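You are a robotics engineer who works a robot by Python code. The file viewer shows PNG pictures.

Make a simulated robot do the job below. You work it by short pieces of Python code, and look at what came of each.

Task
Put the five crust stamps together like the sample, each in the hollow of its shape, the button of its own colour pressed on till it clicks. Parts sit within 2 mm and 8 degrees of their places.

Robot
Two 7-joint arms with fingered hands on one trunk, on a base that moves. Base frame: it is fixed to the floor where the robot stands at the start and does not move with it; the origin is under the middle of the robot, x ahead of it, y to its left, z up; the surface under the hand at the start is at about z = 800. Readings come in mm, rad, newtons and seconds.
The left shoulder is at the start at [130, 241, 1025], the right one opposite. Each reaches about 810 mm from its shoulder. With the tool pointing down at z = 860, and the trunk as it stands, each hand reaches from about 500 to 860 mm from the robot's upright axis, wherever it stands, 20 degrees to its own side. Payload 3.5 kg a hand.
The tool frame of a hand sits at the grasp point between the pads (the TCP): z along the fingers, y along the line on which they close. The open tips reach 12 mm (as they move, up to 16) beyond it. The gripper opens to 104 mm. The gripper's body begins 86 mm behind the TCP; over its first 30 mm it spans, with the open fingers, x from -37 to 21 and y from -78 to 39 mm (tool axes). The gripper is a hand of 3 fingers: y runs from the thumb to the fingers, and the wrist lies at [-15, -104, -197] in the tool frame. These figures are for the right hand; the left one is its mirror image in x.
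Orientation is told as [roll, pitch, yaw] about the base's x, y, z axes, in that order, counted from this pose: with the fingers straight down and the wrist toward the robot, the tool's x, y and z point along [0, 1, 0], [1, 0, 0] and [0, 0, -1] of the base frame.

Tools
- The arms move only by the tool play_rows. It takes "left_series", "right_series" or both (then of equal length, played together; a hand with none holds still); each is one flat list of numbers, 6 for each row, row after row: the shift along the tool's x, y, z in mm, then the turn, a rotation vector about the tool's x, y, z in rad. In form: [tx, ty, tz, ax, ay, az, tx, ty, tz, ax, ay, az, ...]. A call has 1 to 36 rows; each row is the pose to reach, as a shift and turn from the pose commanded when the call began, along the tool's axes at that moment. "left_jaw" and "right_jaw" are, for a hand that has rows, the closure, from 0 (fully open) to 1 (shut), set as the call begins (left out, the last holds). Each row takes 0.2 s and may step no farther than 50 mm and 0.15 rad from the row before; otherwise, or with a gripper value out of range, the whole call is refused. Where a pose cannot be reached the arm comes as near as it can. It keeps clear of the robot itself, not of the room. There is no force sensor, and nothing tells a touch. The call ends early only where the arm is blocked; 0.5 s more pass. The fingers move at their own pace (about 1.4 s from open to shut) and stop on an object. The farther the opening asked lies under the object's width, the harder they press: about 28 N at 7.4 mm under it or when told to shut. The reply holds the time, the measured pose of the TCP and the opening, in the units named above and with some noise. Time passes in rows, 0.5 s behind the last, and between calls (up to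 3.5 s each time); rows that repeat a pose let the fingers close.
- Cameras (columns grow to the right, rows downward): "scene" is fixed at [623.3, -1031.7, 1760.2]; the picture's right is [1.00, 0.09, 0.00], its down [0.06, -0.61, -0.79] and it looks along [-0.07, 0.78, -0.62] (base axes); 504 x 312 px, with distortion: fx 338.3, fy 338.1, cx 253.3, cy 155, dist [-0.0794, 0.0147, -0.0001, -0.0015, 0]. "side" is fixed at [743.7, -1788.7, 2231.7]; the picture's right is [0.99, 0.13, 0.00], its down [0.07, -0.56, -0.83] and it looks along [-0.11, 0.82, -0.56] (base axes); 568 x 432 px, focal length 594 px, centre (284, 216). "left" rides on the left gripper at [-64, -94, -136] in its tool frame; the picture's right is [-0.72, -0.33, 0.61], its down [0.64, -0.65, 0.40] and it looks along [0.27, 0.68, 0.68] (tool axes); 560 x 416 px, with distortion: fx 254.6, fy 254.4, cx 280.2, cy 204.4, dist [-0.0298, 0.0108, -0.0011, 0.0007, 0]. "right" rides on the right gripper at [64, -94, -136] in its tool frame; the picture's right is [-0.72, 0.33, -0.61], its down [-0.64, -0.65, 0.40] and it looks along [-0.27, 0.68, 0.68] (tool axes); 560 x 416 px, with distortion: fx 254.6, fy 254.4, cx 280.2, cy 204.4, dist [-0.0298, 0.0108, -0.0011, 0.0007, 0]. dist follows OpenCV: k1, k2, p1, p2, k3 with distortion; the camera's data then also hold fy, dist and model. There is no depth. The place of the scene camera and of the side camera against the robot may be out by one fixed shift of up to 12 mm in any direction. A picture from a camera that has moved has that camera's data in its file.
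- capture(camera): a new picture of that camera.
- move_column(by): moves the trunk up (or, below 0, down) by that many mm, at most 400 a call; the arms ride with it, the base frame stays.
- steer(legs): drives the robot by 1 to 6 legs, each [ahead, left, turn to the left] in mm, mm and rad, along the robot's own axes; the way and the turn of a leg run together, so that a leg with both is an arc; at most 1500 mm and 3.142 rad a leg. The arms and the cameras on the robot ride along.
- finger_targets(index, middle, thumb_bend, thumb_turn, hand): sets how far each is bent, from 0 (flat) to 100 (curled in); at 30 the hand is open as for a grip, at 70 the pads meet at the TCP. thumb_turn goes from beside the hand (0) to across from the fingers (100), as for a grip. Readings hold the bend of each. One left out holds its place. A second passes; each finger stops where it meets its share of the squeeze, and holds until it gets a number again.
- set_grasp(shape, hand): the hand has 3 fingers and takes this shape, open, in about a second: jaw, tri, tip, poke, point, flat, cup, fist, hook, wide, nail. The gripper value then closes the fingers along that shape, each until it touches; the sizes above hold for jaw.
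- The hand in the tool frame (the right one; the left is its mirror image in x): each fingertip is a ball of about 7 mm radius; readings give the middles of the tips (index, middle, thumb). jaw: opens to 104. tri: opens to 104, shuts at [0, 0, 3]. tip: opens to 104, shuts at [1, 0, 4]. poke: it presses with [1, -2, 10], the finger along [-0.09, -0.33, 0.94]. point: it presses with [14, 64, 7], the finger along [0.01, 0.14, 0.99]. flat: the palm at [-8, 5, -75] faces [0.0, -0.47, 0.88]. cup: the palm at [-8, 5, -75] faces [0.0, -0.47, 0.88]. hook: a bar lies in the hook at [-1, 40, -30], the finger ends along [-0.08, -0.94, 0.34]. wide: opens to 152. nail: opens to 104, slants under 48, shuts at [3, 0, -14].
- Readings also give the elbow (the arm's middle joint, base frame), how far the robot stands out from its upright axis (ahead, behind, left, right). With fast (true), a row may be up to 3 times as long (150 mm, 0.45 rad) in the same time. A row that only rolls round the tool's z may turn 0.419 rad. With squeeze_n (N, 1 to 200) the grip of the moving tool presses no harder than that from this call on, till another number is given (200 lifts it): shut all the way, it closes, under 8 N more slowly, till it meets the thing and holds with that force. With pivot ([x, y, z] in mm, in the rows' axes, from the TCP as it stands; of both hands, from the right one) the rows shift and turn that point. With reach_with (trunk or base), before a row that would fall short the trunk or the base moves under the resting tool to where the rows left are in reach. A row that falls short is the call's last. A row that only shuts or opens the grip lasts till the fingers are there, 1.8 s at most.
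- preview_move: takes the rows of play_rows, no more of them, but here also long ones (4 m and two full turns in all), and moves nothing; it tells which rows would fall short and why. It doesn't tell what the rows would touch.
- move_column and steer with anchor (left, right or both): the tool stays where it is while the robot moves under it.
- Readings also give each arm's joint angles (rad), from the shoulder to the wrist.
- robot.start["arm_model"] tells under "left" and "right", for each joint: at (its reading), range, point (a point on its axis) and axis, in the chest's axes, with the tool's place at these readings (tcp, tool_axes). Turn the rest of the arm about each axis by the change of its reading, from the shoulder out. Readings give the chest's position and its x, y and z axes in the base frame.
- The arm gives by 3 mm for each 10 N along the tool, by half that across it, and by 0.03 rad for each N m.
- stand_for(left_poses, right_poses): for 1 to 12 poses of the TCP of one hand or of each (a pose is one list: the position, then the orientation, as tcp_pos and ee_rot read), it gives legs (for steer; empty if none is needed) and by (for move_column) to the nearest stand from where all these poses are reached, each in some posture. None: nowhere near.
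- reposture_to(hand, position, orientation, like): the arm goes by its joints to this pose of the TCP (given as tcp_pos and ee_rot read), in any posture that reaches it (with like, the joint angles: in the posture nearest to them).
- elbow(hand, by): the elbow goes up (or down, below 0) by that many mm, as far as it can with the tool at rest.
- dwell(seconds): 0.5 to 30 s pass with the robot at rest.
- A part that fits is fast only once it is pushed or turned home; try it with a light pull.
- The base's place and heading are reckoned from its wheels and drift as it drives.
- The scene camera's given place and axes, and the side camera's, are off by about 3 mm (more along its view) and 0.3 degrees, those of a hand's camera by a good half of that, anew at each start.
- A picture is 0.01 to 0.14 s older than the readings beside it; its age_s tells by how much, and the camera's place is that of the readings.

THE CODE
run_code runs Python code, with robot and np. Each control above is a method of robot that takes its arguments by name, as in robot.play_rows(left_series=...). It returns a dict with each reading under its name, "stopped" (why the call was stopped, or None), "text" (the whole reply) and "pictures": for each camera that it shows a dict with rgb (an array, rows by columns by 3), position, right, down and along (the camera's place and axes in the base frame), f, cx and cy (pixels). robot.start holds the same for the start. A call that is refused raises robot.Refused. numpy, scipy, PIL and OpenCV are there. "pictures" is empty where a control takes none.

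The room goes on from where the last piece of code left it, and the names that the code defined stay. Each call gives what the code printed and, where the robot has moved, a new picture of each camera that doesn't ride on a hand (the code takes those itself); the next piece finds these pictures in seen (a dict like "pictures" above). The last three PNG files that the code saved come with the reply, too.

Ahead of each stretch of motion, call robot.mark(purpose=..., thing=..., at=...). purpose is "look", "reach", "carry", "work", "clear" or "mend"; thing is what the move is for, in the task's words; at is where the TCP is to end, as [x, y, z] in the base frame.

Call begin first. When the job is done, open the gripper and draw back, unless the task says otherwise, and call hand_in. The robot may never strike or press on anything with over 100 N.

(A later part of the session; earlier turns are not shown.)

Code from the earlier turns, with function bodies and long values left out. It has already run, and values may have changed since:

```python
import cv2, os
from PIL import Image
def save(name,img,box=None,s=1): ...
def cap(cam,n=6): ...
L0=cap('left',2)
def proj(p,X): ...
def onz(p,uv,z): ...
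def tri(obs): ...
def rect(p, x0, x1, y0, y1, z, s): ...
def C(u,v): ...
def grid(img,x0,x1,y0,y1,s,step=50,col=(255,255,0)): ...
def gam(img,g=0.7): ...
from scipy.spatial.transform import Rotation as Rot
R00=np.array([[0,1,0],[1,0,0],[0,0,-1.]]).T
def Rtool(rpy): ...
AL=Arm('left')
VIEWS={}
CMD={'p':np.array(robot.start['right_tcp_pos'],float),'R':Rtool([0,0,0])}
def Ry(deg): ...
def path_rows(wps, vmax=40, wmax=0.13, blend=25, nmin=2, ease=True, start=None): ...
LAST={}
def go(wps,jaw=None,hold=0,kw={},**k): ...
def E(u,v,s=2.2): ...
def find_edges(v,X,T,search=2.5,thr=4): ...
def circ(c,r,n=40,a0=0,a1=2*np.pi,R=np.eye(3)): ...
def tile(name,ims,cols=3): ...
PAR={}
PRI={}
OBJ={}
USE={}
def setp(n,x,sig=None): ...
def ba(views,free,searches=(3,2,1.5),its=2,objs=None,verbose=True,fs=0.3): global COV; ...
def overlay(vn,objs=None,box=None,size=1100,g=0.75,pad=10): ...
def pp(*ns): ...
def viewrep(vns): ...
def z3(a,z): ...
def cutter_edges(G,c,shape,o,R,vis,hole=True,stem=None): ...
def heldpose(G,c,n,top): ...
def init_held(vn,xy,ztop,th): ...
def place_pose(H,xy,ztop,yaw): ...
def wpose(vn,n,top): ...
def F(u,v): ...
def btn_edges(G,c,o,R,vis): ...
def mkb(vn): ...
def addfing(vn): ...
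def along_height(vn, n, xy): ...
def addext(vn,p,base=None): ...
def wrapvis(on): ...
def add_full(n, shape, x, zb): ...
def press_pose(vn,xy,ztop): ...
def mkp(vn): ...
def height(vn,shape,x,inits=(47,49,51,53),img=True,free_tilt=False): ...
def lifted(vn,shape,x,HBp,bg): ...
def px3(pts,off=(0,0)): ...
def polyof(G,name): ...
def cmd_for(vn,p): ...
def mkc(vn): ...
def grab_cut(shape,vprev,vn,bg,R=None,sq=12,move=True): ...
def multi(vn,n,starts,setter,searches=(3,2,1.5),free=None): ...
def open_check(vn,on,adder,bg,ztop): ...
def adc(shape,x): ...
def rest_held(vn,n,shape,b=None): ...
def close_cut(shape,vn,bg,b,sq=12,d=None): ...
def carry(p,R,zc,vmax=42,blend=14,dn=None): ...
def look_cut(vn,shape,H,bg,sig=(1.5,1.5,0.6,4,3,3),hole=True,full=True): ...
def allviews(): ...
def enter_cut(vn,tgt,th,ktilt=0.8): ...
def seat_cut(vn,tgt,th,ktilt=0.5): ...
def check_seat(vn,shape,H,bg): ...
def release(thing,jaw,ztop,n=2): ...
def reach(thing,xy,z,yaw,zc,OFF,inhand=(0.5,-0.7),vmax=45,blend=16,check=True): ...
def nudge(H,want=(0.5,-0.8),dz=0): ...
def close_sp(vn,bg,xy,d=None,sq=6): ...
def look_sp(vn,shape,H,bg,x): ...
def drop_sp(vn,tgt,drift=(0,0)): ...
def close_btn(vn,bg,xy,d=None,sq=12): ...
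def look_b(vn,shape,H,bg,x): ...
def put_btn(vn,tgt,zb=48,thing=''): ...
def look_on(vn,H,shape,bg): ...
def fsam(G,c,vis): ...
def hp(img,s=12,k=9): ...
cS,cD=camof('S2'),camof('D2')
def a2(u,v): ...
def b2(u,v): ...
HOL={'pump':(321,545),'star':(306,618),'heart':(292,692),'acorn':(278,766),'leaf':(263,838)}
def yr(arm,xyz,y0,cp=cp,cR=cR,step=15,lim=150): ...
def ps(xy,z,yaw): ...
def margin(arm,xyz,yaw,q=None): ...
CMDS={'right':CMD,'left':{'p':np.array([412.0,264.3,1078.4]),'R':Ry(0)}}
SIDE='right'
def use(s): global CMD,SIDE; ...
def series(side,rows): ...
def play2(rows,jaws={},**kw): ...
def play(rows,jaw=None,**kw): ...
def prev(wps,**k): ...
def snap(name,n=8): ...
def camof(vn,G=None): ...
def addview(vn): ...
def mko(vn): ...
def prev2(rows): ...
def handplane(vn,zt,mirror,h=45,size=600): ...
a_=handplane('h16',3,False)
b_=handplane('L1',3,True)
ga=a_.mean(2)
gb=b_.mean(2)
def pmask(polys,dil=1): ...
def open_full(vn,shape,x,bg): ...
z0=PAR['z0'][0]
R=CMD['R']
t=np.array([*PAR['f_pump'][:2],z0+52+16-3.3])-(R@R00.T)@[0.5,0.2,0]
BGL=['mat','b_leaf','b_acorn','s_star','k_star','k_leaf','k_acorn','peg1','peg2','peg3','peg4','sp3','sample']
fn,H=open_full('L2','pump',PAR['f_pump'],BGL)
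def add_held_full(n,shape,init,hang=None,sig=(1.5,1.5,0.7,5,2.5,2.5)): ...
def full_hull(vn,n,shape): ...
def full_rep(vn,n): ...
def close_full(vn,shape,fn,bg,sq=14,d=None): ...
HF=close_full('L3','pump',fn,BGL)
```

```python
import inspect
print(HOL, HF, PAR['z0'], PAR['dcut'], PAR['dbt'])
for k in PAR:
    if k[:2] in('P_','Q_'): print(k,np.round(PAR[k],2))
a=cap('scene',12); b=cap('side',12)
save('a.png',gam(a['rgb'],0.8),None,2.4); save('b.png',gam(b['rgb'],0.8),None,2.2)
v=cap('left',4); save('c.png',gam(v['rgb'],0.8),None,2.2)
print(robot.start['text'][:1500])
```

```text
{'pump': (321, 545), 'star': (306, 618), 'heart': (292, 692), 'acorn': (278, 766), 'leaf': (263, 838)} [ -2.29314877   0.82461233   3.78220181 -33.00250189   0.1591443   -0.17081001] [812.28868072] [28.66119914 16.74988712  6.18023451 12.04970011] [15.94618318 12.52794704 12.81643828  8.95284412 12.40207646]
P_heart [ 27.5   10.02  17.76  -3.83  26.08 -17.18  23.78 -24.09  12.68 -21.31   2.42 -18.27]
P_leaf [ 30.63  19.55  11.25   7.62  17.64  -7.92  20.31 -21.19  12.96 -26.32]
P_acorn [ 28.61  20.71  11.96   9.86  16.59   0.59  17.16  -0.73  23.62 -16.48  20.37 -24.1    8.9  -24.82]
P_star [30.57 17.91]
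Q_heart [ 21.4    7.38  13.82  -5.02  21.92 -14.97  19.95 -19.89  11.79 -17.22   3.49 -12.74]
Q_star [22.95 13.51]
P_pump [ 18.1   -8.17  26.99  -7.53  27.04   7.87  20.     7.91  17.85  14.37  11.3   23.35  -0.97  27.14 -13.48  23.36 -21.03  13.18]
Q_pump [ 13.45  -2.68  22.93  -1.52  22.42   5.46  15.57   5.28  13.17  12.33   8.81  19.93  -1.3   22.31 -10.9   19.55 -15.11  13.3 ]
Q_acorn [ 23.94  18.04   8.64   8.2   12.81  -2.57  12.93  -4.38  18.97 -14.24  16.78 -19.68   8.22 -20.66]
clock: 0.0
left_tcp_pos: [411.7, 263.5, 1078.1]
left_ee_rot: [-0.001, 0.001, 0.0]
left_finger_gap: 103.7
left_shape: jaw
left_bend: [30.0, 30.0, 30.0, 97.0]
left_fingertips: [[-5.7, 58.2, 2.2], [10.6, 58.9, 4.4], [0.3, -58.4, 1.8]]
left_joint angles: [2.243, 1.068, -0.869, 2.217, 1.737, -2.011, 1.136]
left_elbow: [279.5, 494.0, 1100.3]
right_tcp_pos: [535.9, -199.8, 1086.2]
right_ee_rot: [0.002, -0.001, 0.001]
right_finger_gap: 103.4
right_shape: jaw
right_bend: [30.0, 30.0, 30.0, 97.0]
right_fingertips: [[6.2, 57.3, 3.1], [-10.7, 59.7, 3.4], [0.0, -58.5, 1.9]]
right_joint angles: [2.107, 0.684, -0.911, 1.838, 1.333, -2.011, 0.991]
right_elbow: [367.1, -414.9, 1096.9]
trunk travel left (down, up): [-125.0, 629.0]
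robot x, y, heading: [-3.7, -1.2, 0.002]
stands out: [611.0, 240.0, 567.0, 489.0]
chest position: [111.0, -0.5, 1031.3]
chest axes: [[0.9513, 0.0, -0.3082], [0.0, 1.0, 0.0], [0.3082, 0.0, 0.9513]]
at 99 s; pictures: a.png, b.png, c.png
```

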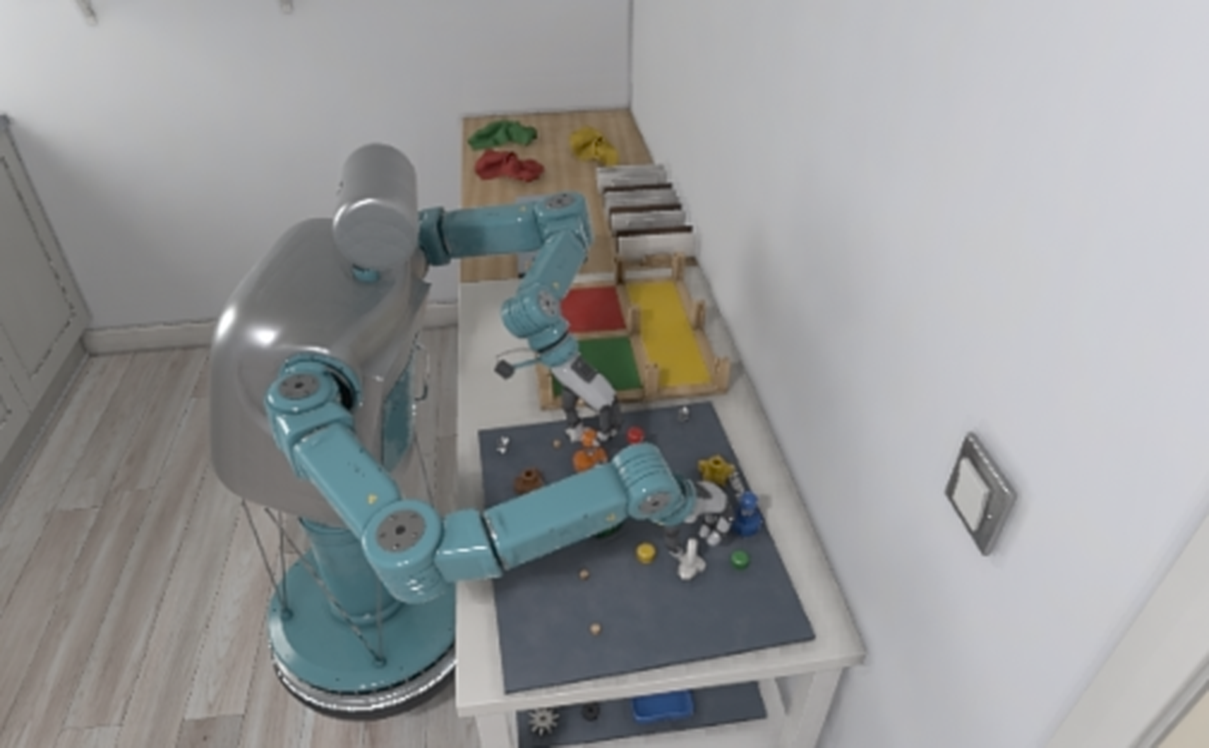

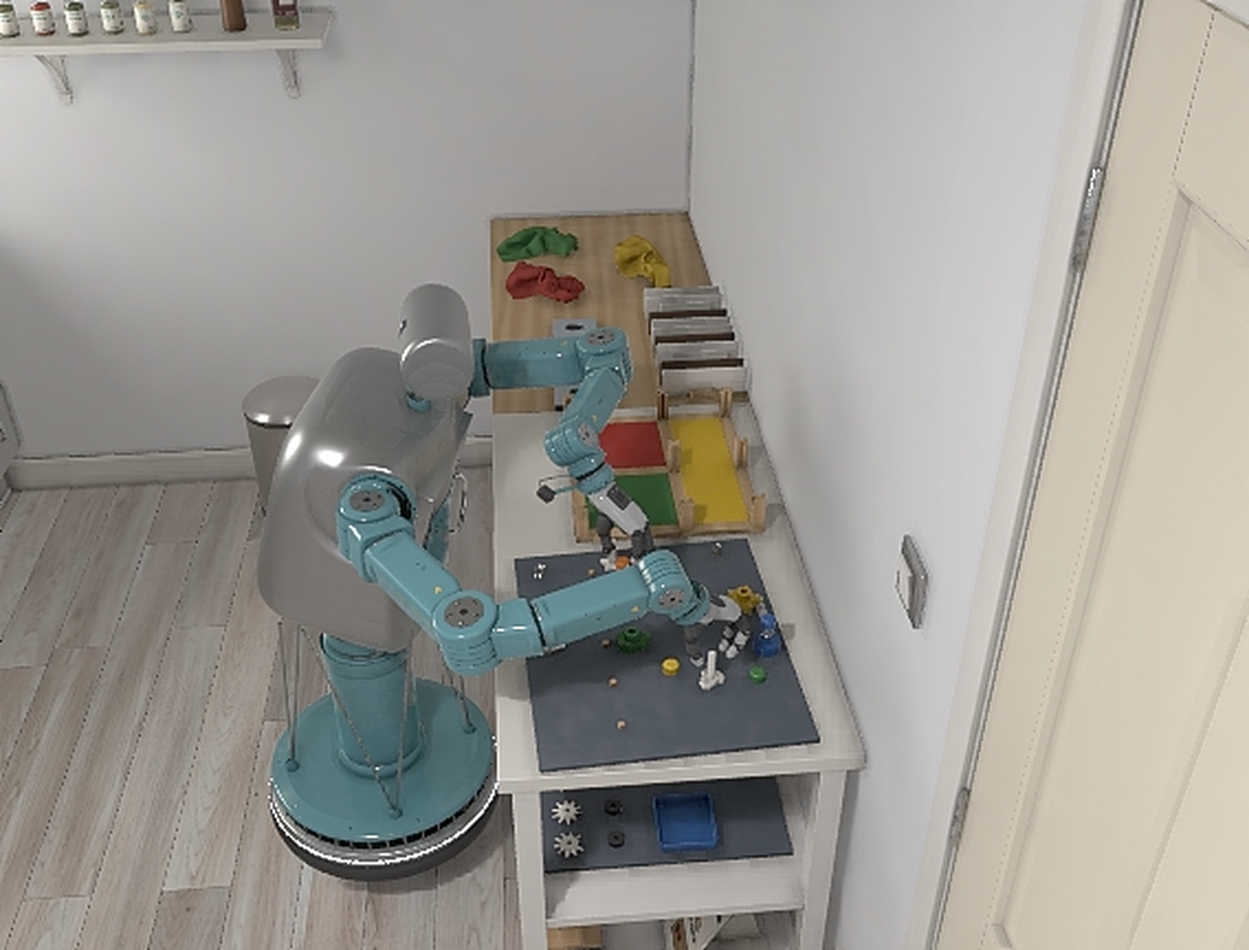

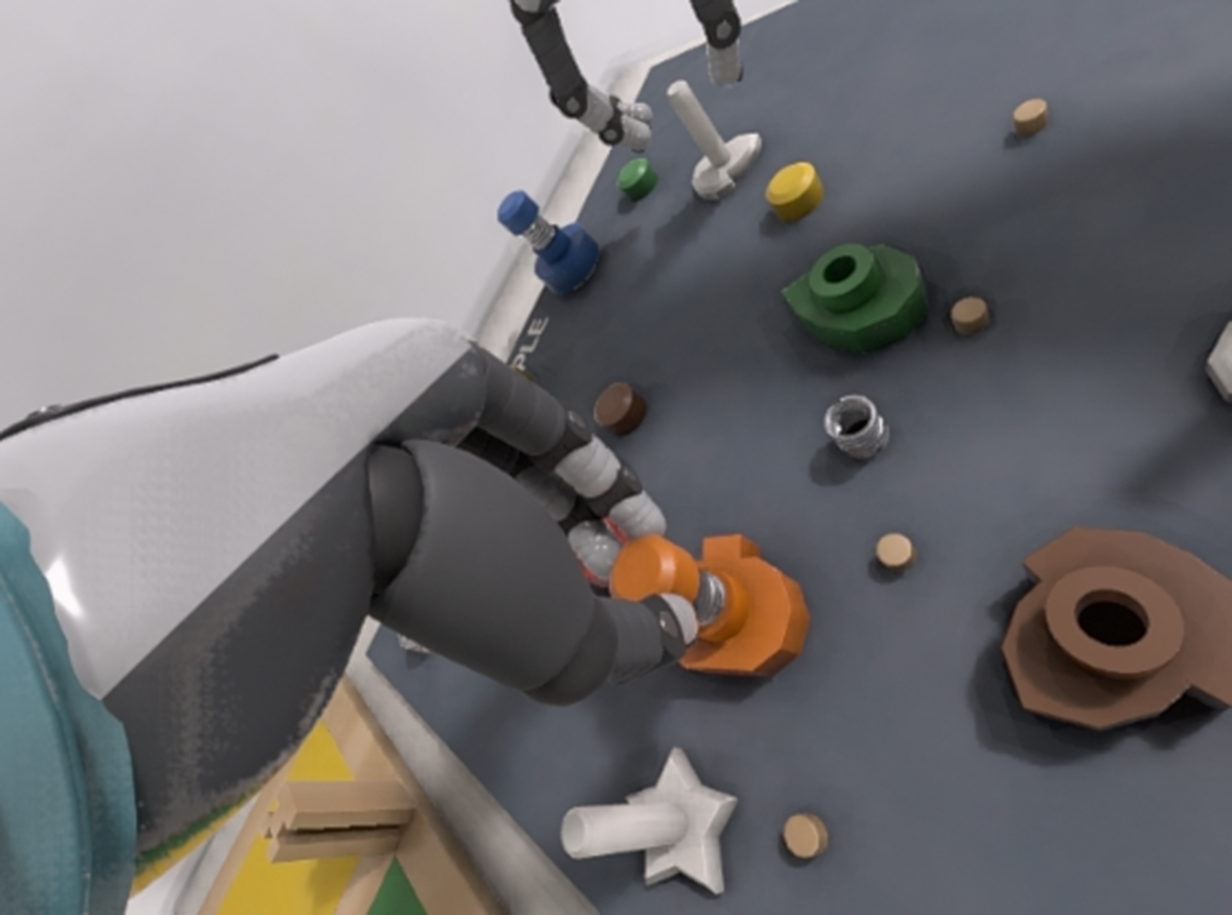

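```python
ims=[]
for c in (cS,cD):
    ims.append(grid(gam(rect(c,180,480,420,920,812,2.0),0.8),180,480,420,920,2.0))
tile('a.png',ims,1)
print(robot.start['pictures'].keys())
save('b.png',gam(robot.start['pictures']['left']['rgb'],0.8),None,2.2)
save('c.png',gam(cD['rgb'],0.8),(215,125,315,205),11)
```

```text
dict_keys(['scene', 'right', 'left', 'side'])
at 99 s; pictures: a.png, b.png, c.png
```

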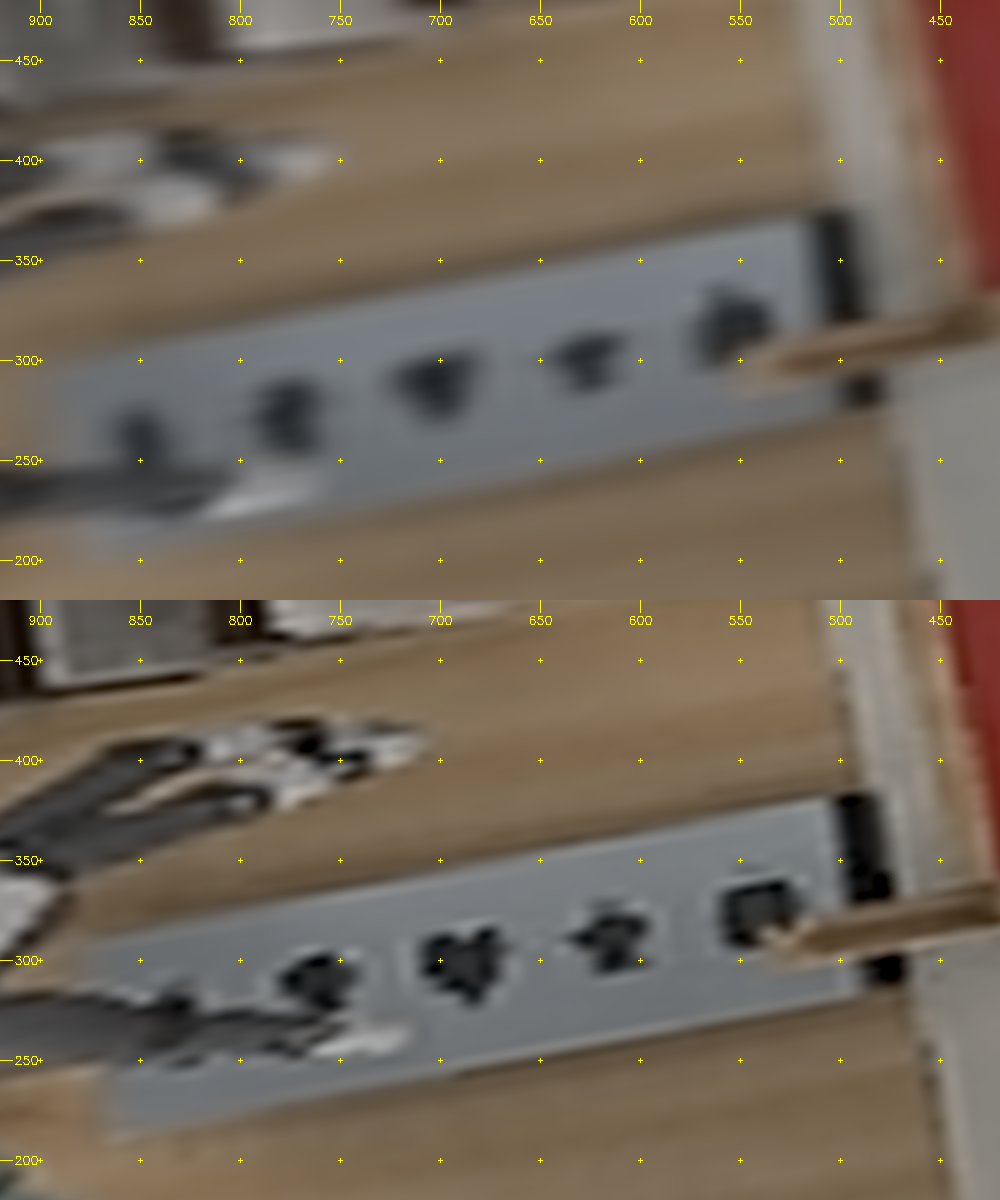

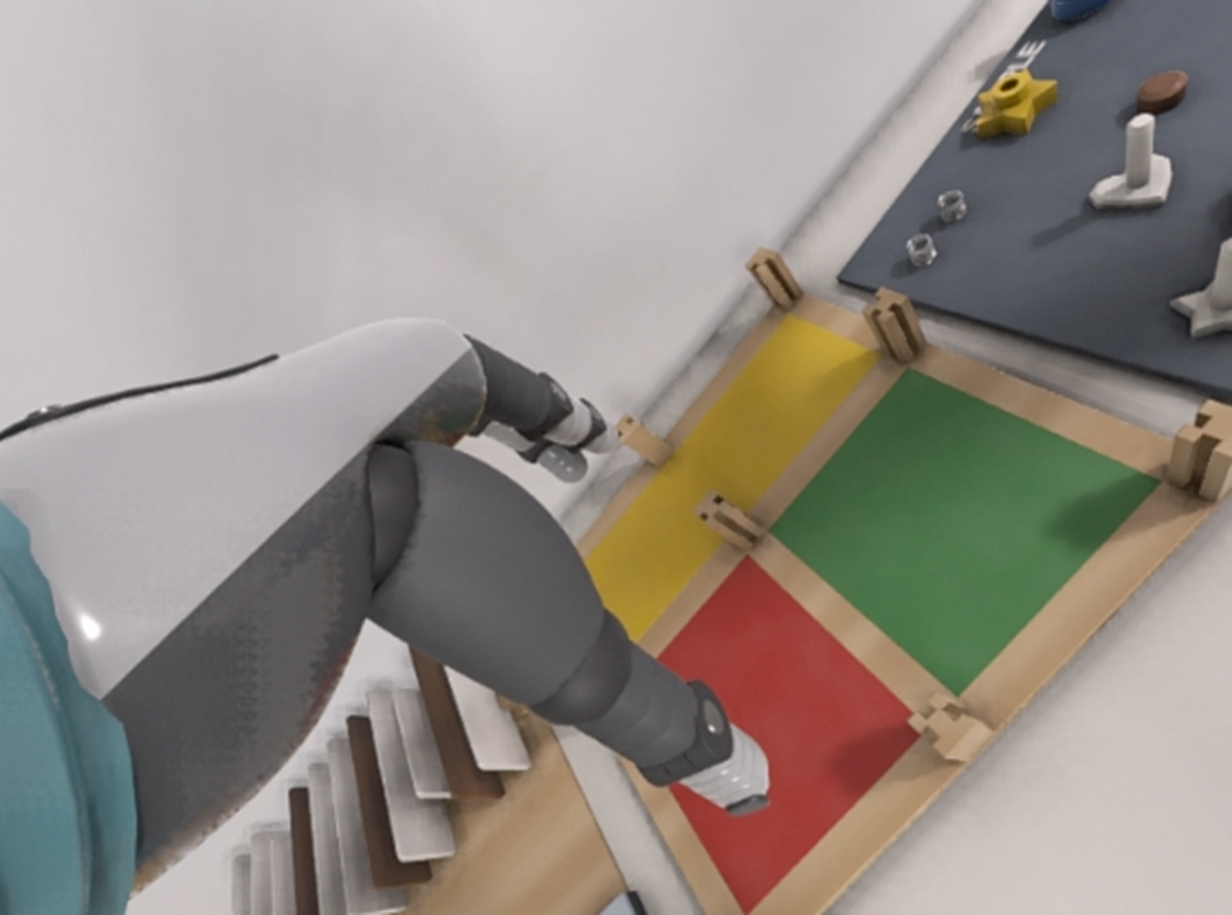

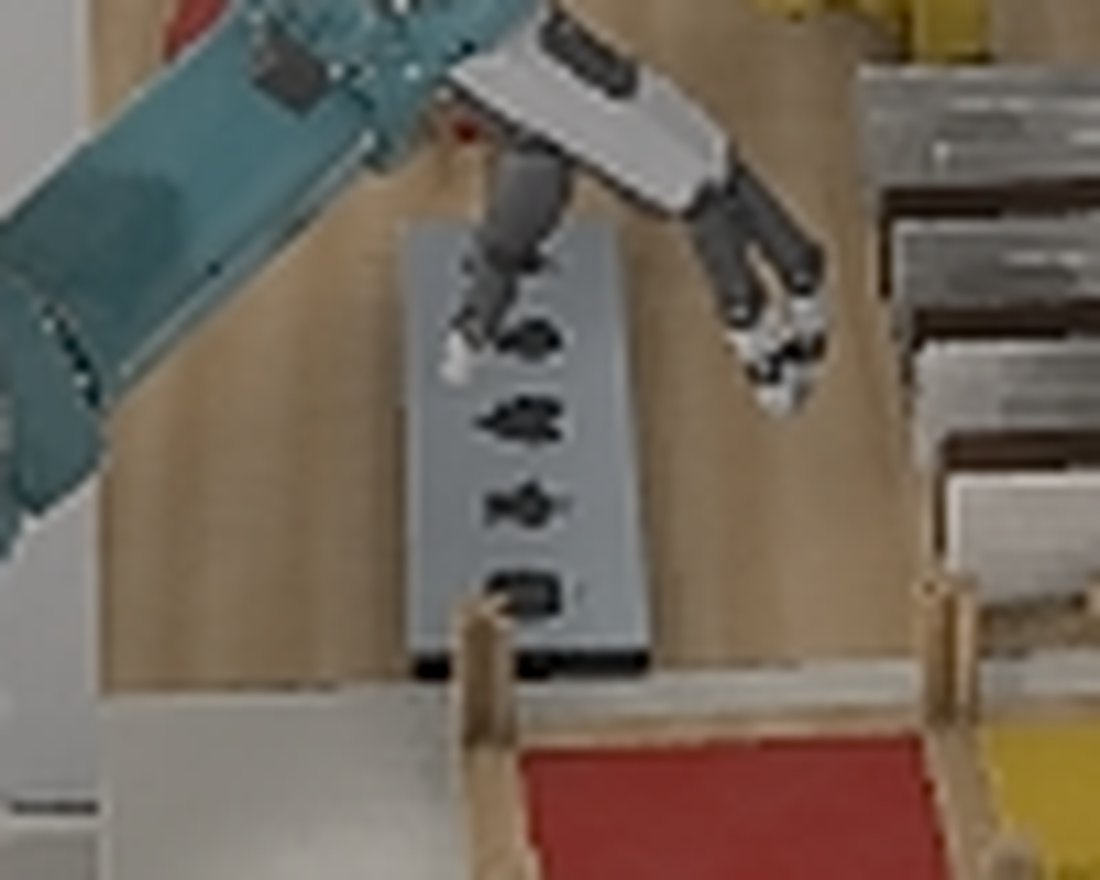

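```python
use('left')
p,R=place_pose(HF,HOL['pump'],812+60+55.5+16,44); print(p)
a=CMD['p'].copy()
wp=[(np.r_[a[:2],988],CMD['R']),(np.r_[p[:2],988],R),(p,R)]
r=prev(wp,vmax=42,blend=30)
rows=path_rows(wp,vmax=42,blend=30); print(len(rows)); print(np.round([x[0] for x in rows]))
```

```text
[323.22237703 545.99977852 939.71779819]
every row is in reach
22
[[506. -90. 898.]
 [506. -90. 938.]
 [505. -87. 975.]
 [498. -62. 988.]
 [487. -23. 988.]
 [476.  15. 988.]
 [465.  53. 988.]
 [454.  91. 988.]
 [443. 130. 988.]
 [432. 168. 988.]
 [421. 206. 988.]
 [410. 244. 988.]
 [399. 282. 988.]
 [388. 321. 988.]
 [377. 359. 988.]
 [366. 397. 988.]
 [355. 435. 988.]
 [344. 474. 988.]
 [333. 512. 988.]
 [325. 541. 978.]
 [323. 546. 954.]
 [323. 546. 940.]]
at 99 s; pictures: scene, side
```

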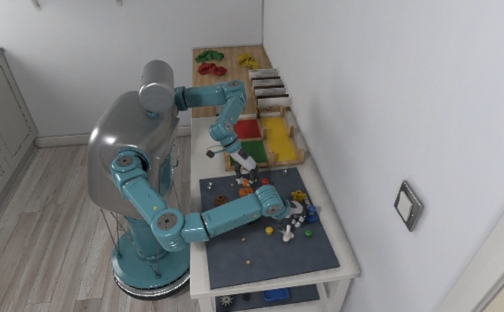

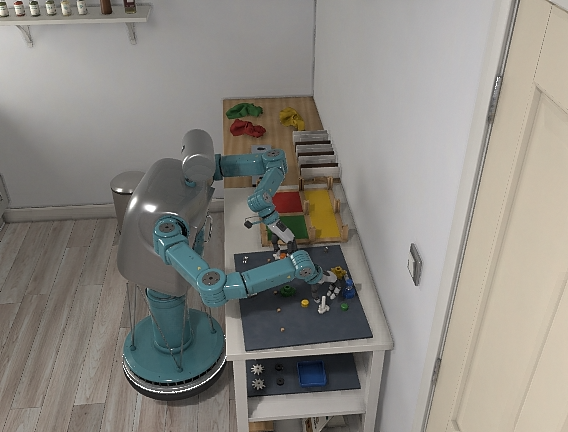

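```python
robot.mark(purpose='carry',thing='pumpkin stamp',at=[float(p[0]),float(p[1]),878.])
wp[-1]=(p+[0,0,4],R)
go(wp,vmax=42,blend=30)
v=snap('J1'); addview('J1')
save('a.png',gam(v['rgb'],0.8),None,2.2)
print(LAST['left_joint angles'],LAST['left_elbow'],LAST['chest position'])
```

```text
left t 102.0 rows 21 stop None tcp [399.  296.2 990.1] err [  75.8 -249.8   46.4] [-0.005  0.002 -0.441] gap 16.8 tips [[-5.6, 13.3, 3.8], [11.1, 13.5, 3.8], [-0.2, -17.5, 1.8]]
[2.374, 1.307, -1.253, 2.51, 1.637, -1.89, 1.459] [215.6, 525.2, 1080.2] [111.9, -0.5, 1029.9]
at 102 s; pictures: scene, side, a.png
```

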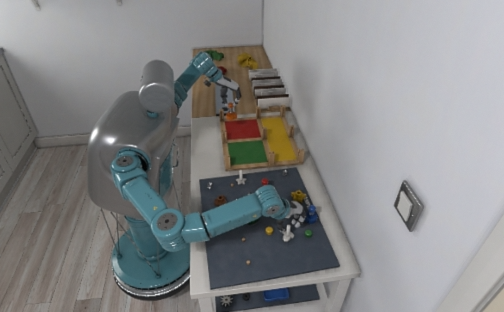

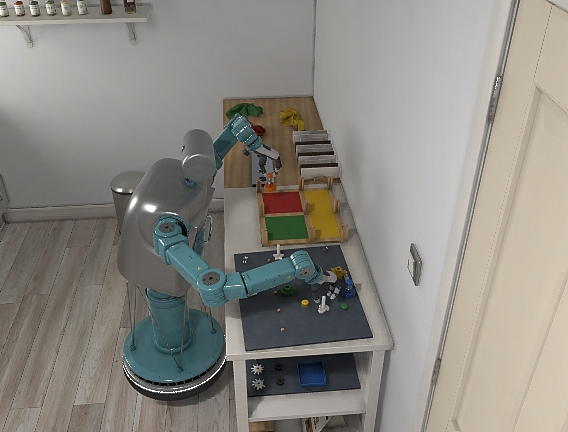

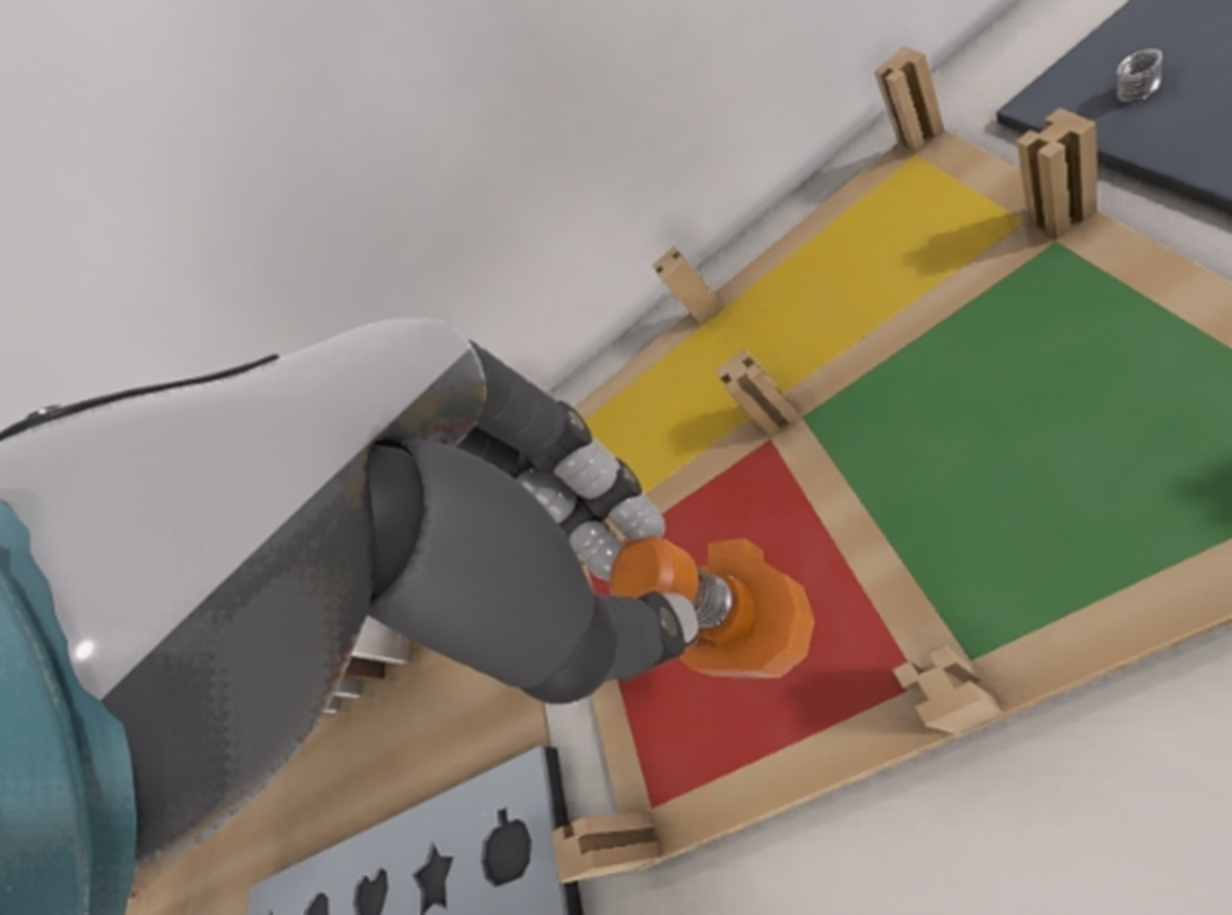

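```python
print(LAST['text'])
print(AL.rng)
```

```text
clock: 102.0
left_tcp_pos: [399.0, 296.2, 990.1]
left_ee_rot: [-0.003, 0.004, 0.327]
left_finger_gap: 16.8
left_shape: jaw
left_bend: [64.0, 65.0, 62.0, 100.0]
left_fingertips: [[-5.6, 13.3, 3.8], [11.1, 13.5, 3.8], [-0.2, -17.5, 1.8]]
left_joint angles: [2.374, 1.307, -1.253, 2.51, 1.637, -1.89, 1.459]
left_elbow: [215.6, 525.2, 1080.2]
left hand out of reach, approached as far as the arm can: row 13 (row 13: joint 4 at its end (1 is at the shoulder); short by 11.0 mm and 0.017 rad)
right_tcp_pos: [674.0, -285.1, 866.7]
right_ee_rot: [-0.002, 0.001, 0.695]
right_finger_gap: 39.6
right_shape: jaw
right_bend: [55.0, 55.0, 54.0, 100.0]
right_fingertips: [[5.2, 26.7, 5.0], [-11.1, 26.5, 4.0], [-0.4, -27.5, 3.1]]
right_joint angles: [1.834, 0.888, -1.349, 1.346, 1.662, -1.115, -0.276]
right_elbow: [342.0, -458.5, 1020.1]
left joints allow a turn about the tool's z of: [4.189, -1.571]
trunk travel left (down, up): [-125.0, 629.0]
robot x, y, heading: [-3.7, -1.2, 0.002]
stands out: [735.0, 240.0, 587.0, 524.0]
chest position: [111.9, -0.5, 1029.9]
chest axes: [[0.9507, 0.0, -0.3102], [0.0001, 1.0, 0.0003], [0.3102, -0.0003, 0.9507]]
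[[-1.15192  2.96706]
 [-0.40143  2.56563]
 [-2.56563  2.56563]
 [ 0.03491  2.51327]
 [-2.86234  2.86234]
 [-2.00713  2.00713]
 [-3.00197  3.00197]]
at 102 s; pictures: none, as the robot has not moved
```

```python
rows=path_rows(wp,vmax=42,blend=30,start=(a,Ry(-20)))
print(len(rows),rows[12][0],np.degrees(np.arctan2(rows[12][1][1,1],rows[12][1][0,1])),rows[11][0])
c=camof('J1')
for z in (812,825):
    print(z,np.round(onz(c,np.array([E(506,852),E(433,880),E(545,746),E(250,888)]),z),1))
im=grid(gam(rect(c,250,450,450,900,815,2.6),0.8),250,450,450,900,2.6); tile('a.png',[im])
r=robot.preview_move(left_series=[0,0,0,0,0,0]); print(r['text'])
```

```text
21 [392.76265933 304.41733356 988.        ] 19.697239454809626 [404.27140606 264.43602947 988.        ]
812 [[322.6 544.7 812. ]
 [308.7 619.8 812. ]
 [381.9 507.9 812. ]
 [306.6 898.8 812. ]]
825 [[323.1 530.7 825. ]
 [309.7 602.7 825. ]
 [379.9 495.5 825. ]
 [307.7 870.1 825. ]]
every row is in reach
left fingertips at the last pose, as now bent (base frame): [[413.0, 294.0, 987.0], [407.0, 309.0, 987.0], [381.0, 289.0, 988.0]]
at 102 s; pictures: scene, side, a.png
```

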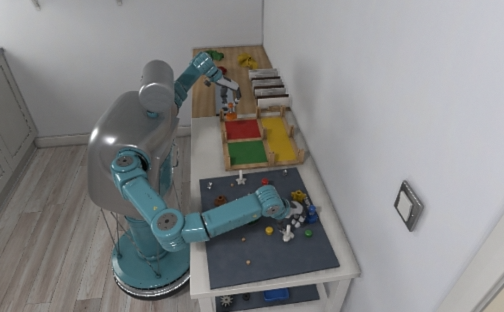

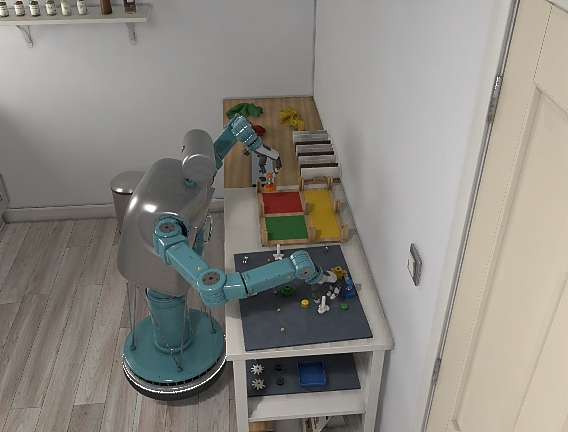

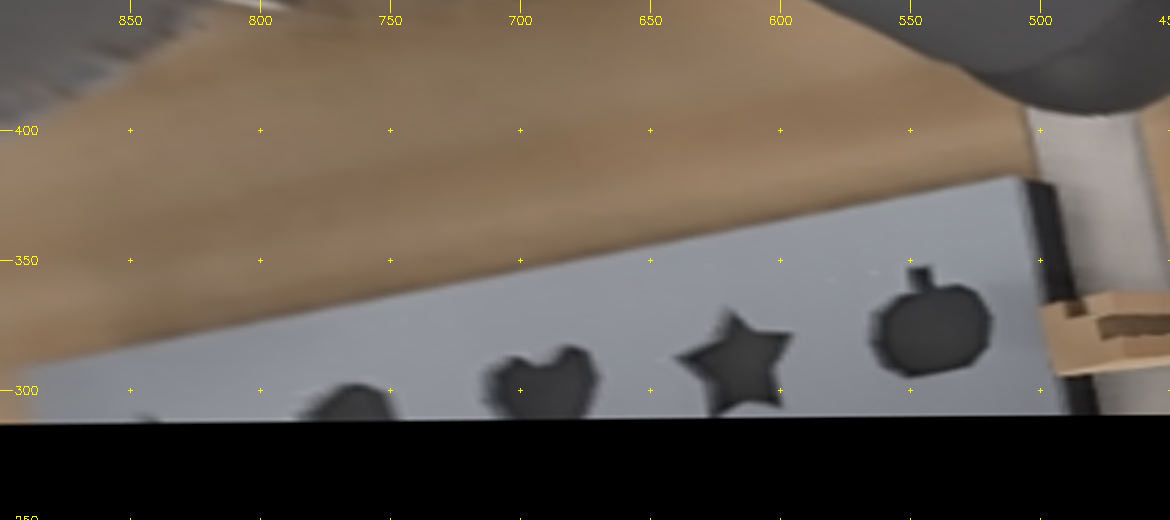

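```python
import re,ast
def sync(side):
    A=[];B=[]
    rs=np.random.RandomState(0)
    for i in range(40):
        d=rs.uniform(-1,1,3)*np.array([60,60,60]) if i%2 else rs.uniform(-1,1,3)*600
        r=robot.preview_move(**{side+'_series':[*map(float,d),0,0,0]})
        m=re.search(side+r' fingertips at the last pose.*?: (\[\[.*?\]\])',r['text'])
        if not m: continue
        T=np.array(ast.literal_eval(m.group(1))); tips=np.array(LAST[side+'_fingertips'])
        A.append(tips.mean(0)+d); B.append(T.mean(0))
    A=np.array(A);B=np.array(B); print(len(A))
    Rr,_=Rot.align_vectors(B-B.mean(0),A-A.mean(0)); R=Rr.as_matrix(); p=B.mean(0)-R@A.mean(0)
    print('res',np.abs(B-(A@R.T+p)).max(),p,np.round(R,4)); return p,R
pc,Rc=sync('left')
print(np.degrees(np.arctan2(Rc[1,1],Rc[0,1])))
```

```text
40
res 0.4323839946841872 [398.02838334 294.75377466 990.12500797] [[-0.3206  0.9472 -0.0055]
 [ 0.9472  0.3206 -0.0011]
 [ 0.0007 -0.0056 -1.    ]]
18.70200771603137
at 102 s; pictures: scene, side
```

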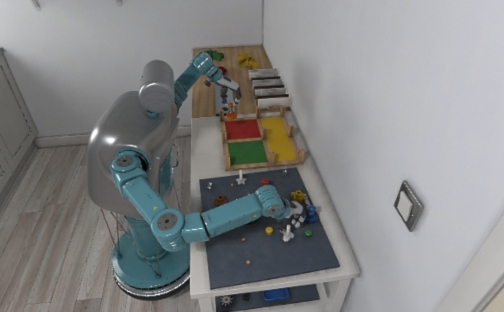

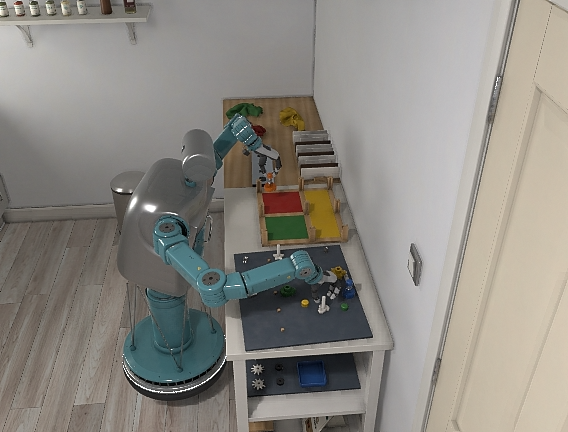

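```python
CMDS['left']['p'],CMDS['left']['R']=pc,Rc; VIEWS['J1']['cmd']=dict(CMD)
def play2(rows,jaws={},**kw):
    n=max(len(r) for r in rows.values()); a={}
    for s in rows:
        rows[s]=list(rows[s])+[rows[s][-1]]*(n-len(rows[s])); a[s+'_series']=series(s,rows[s])
        if jaws.get(s) is not None: a[s+'_jaw']=float(jaws[s])
    r=robot.play_rows(**a,**kw); LAST.clear(); LAST.update(r)
    for s in rows:
        C_=CMDS[s]; C_['p'],C_['R']=np.array(rows[s][-1][0],float),rows[s][-1][1]
        m=np.array(r[s+'_tcp_pos']); dr=Rot.from_matrix(Rtool(r[s+'_ee_rot'])@C_['R'].T).as_rotvec()
        print(s,'t',r['clock'],'rows',n,'stop',r['stopped'],'tcp',m,'err',np.round(m-C_['p'],1),np.round(dr,3),'gap',r[s+'_finger_gap'],'tips',r[s+'_fingertips'],'q',r[s+'_joint angles'])
    if r['stopped'] or 'out of reach' in r['text']:
        print(r['text'])
        for s in rows: CMDS[s]['p'],CMDS[s]['R']=sync(s)
        raise RuntimeError('stopped')
    return r
def wdist(rows,side=None):
    side=side or SIDE; sg=1 if side=='left' else -1
    return np.round([np.linalg.norm(p+R@[15*sg,-104,-197]-[130,241*sg,1025]) for p,R in rows])
p,R=place_pose(HF,(322,542),812+60+55.5+16+4,44)
wp=[([392,410,988],Ry(34)),(np.r_[p[:2],985],R),(p,R)]
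rows=path_rows(wp,vmax=42,blend=30); print(wdist(rows)); print(np.round([x[0] for x in rows]))
r=prev(wp,vmax=42,blend=30)
if 'every row' in r['text'] and wdist(rows)[1:].min()>242:
    go(wp,vmax=42,blend=30)
    v=snap('J2'); addview('J2')
    save('a.png',gam(v['rgb'],0.8),None,2.2)
```

```text
[237. 245. 257. 266. 275. 289. 299. 294. 288.]
[[397. 317. 990.]
 [395. 357. 989.]
 [392. 396. 988.]
 [380. 434. 987.]
 [362. 469. 987.]
 [344. 505. 986.]
 [328. 535. 979.]
 [324. 543. 958.]
 [324. 543. 944.]]
every row is in reach
left t 104.4 rows 9 stop None tcp [324.7 542.6 943.3] err [ 0.5 -0.4 -0.4] [ 0.006 -0.002 -0.002] gap 17.3 tips [[-5.6, 13.3, 3.8], [10.5, 12.9, 3.9], [1.3, -18.1, 1.7]] q [2.108, 2.122, -1.21, 2.307, 1.335, -1.655, 0.846]
at 104 s; pictures: scene, side, a.png
```

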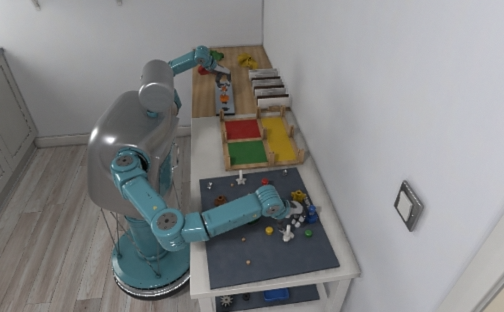

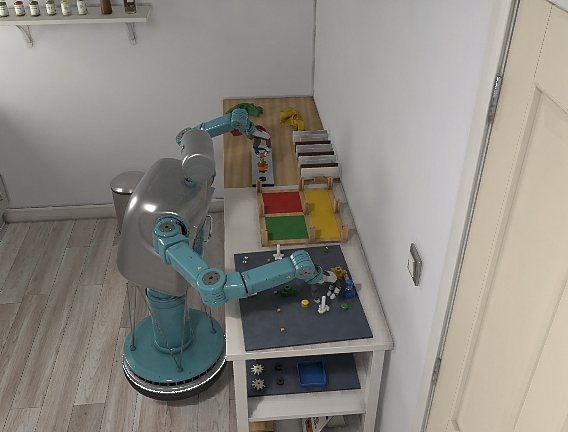

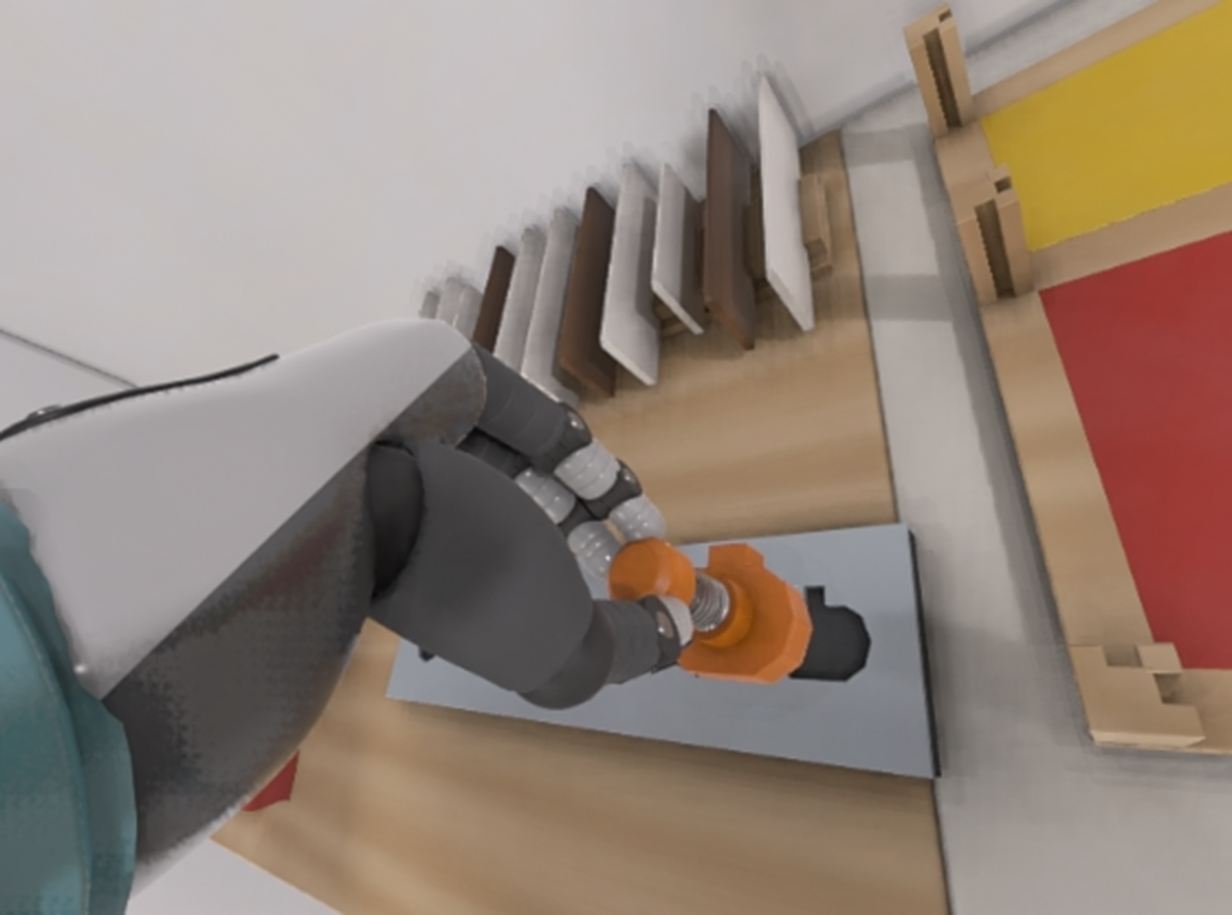

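```python
save('a.png',gam(VIEWS['J2']['rgb'],0.8),(260,220,440,365),6.5)
save('b.png',gam(VIEWS['J1']['rgb'],0.8),(105,325,275,416),7)
c1,c2=camof('J1'),camof('J2')
print(tri([(c1,E(544,746)),(c2,E(906,523))]))
print(tri([(c1,E(250,888)),(c2,E(250,888))])[0])
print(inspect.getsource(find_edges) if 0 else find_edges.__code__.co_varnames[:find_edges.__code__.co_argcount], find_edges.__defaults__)
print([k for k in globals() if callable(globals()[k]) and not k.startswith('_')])
```

```text
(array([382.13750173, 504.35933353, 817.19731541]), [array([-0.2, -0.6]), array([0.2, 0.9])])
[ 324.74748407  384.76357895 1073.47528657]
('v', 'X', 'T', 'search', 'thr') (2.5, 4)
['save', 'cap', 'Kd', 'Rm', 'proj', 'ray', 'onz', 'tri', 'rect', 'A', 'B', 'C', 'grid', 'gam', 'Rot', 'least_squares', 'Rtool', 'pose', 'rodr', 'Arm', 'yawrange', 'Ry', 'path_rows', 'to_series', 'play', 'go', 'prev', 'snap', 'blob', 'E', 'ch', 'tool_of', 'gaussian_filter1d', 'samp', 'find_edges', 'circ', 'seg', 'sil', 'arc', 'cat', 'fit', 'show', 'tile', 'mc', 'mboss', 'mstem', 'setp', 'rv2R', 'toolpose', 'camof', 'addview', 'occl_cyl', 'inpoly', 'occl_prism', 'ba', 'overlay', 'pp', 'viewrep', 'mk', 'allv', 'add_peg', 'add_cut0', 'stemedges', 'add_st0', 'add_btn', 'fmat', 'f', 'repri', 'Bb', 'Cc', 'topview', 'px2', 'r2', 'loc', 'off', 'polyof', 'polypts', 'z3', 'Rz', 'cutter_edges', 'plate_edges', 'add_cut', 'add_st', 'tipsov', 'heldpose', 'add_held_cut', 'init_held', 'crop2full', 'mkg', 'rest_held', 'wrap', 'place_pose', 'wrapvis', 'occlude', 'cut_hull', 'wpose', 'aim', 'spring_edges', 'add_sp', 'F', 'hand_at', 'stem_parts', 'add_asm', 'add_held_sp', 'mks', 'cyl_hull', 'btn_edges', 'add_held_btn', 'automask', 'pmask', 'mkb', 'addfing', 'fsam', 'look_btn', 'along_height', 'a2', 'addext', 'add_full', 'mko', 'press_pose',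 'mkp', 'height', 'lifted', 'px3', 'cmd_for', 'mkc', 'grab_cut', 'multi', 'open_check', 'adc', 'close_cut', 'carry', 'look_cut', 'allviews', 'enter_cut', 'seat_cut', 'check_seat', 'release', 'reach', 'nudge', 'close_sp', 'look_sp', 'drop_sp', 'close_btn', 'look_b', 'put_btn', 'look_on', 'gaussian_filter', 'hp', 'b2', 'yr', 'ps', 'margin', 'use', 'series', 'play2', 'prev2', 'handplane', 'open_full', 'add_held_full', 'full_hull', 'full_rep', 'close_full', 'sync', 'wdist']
at 104 s; pictures: a.png, b.png
```

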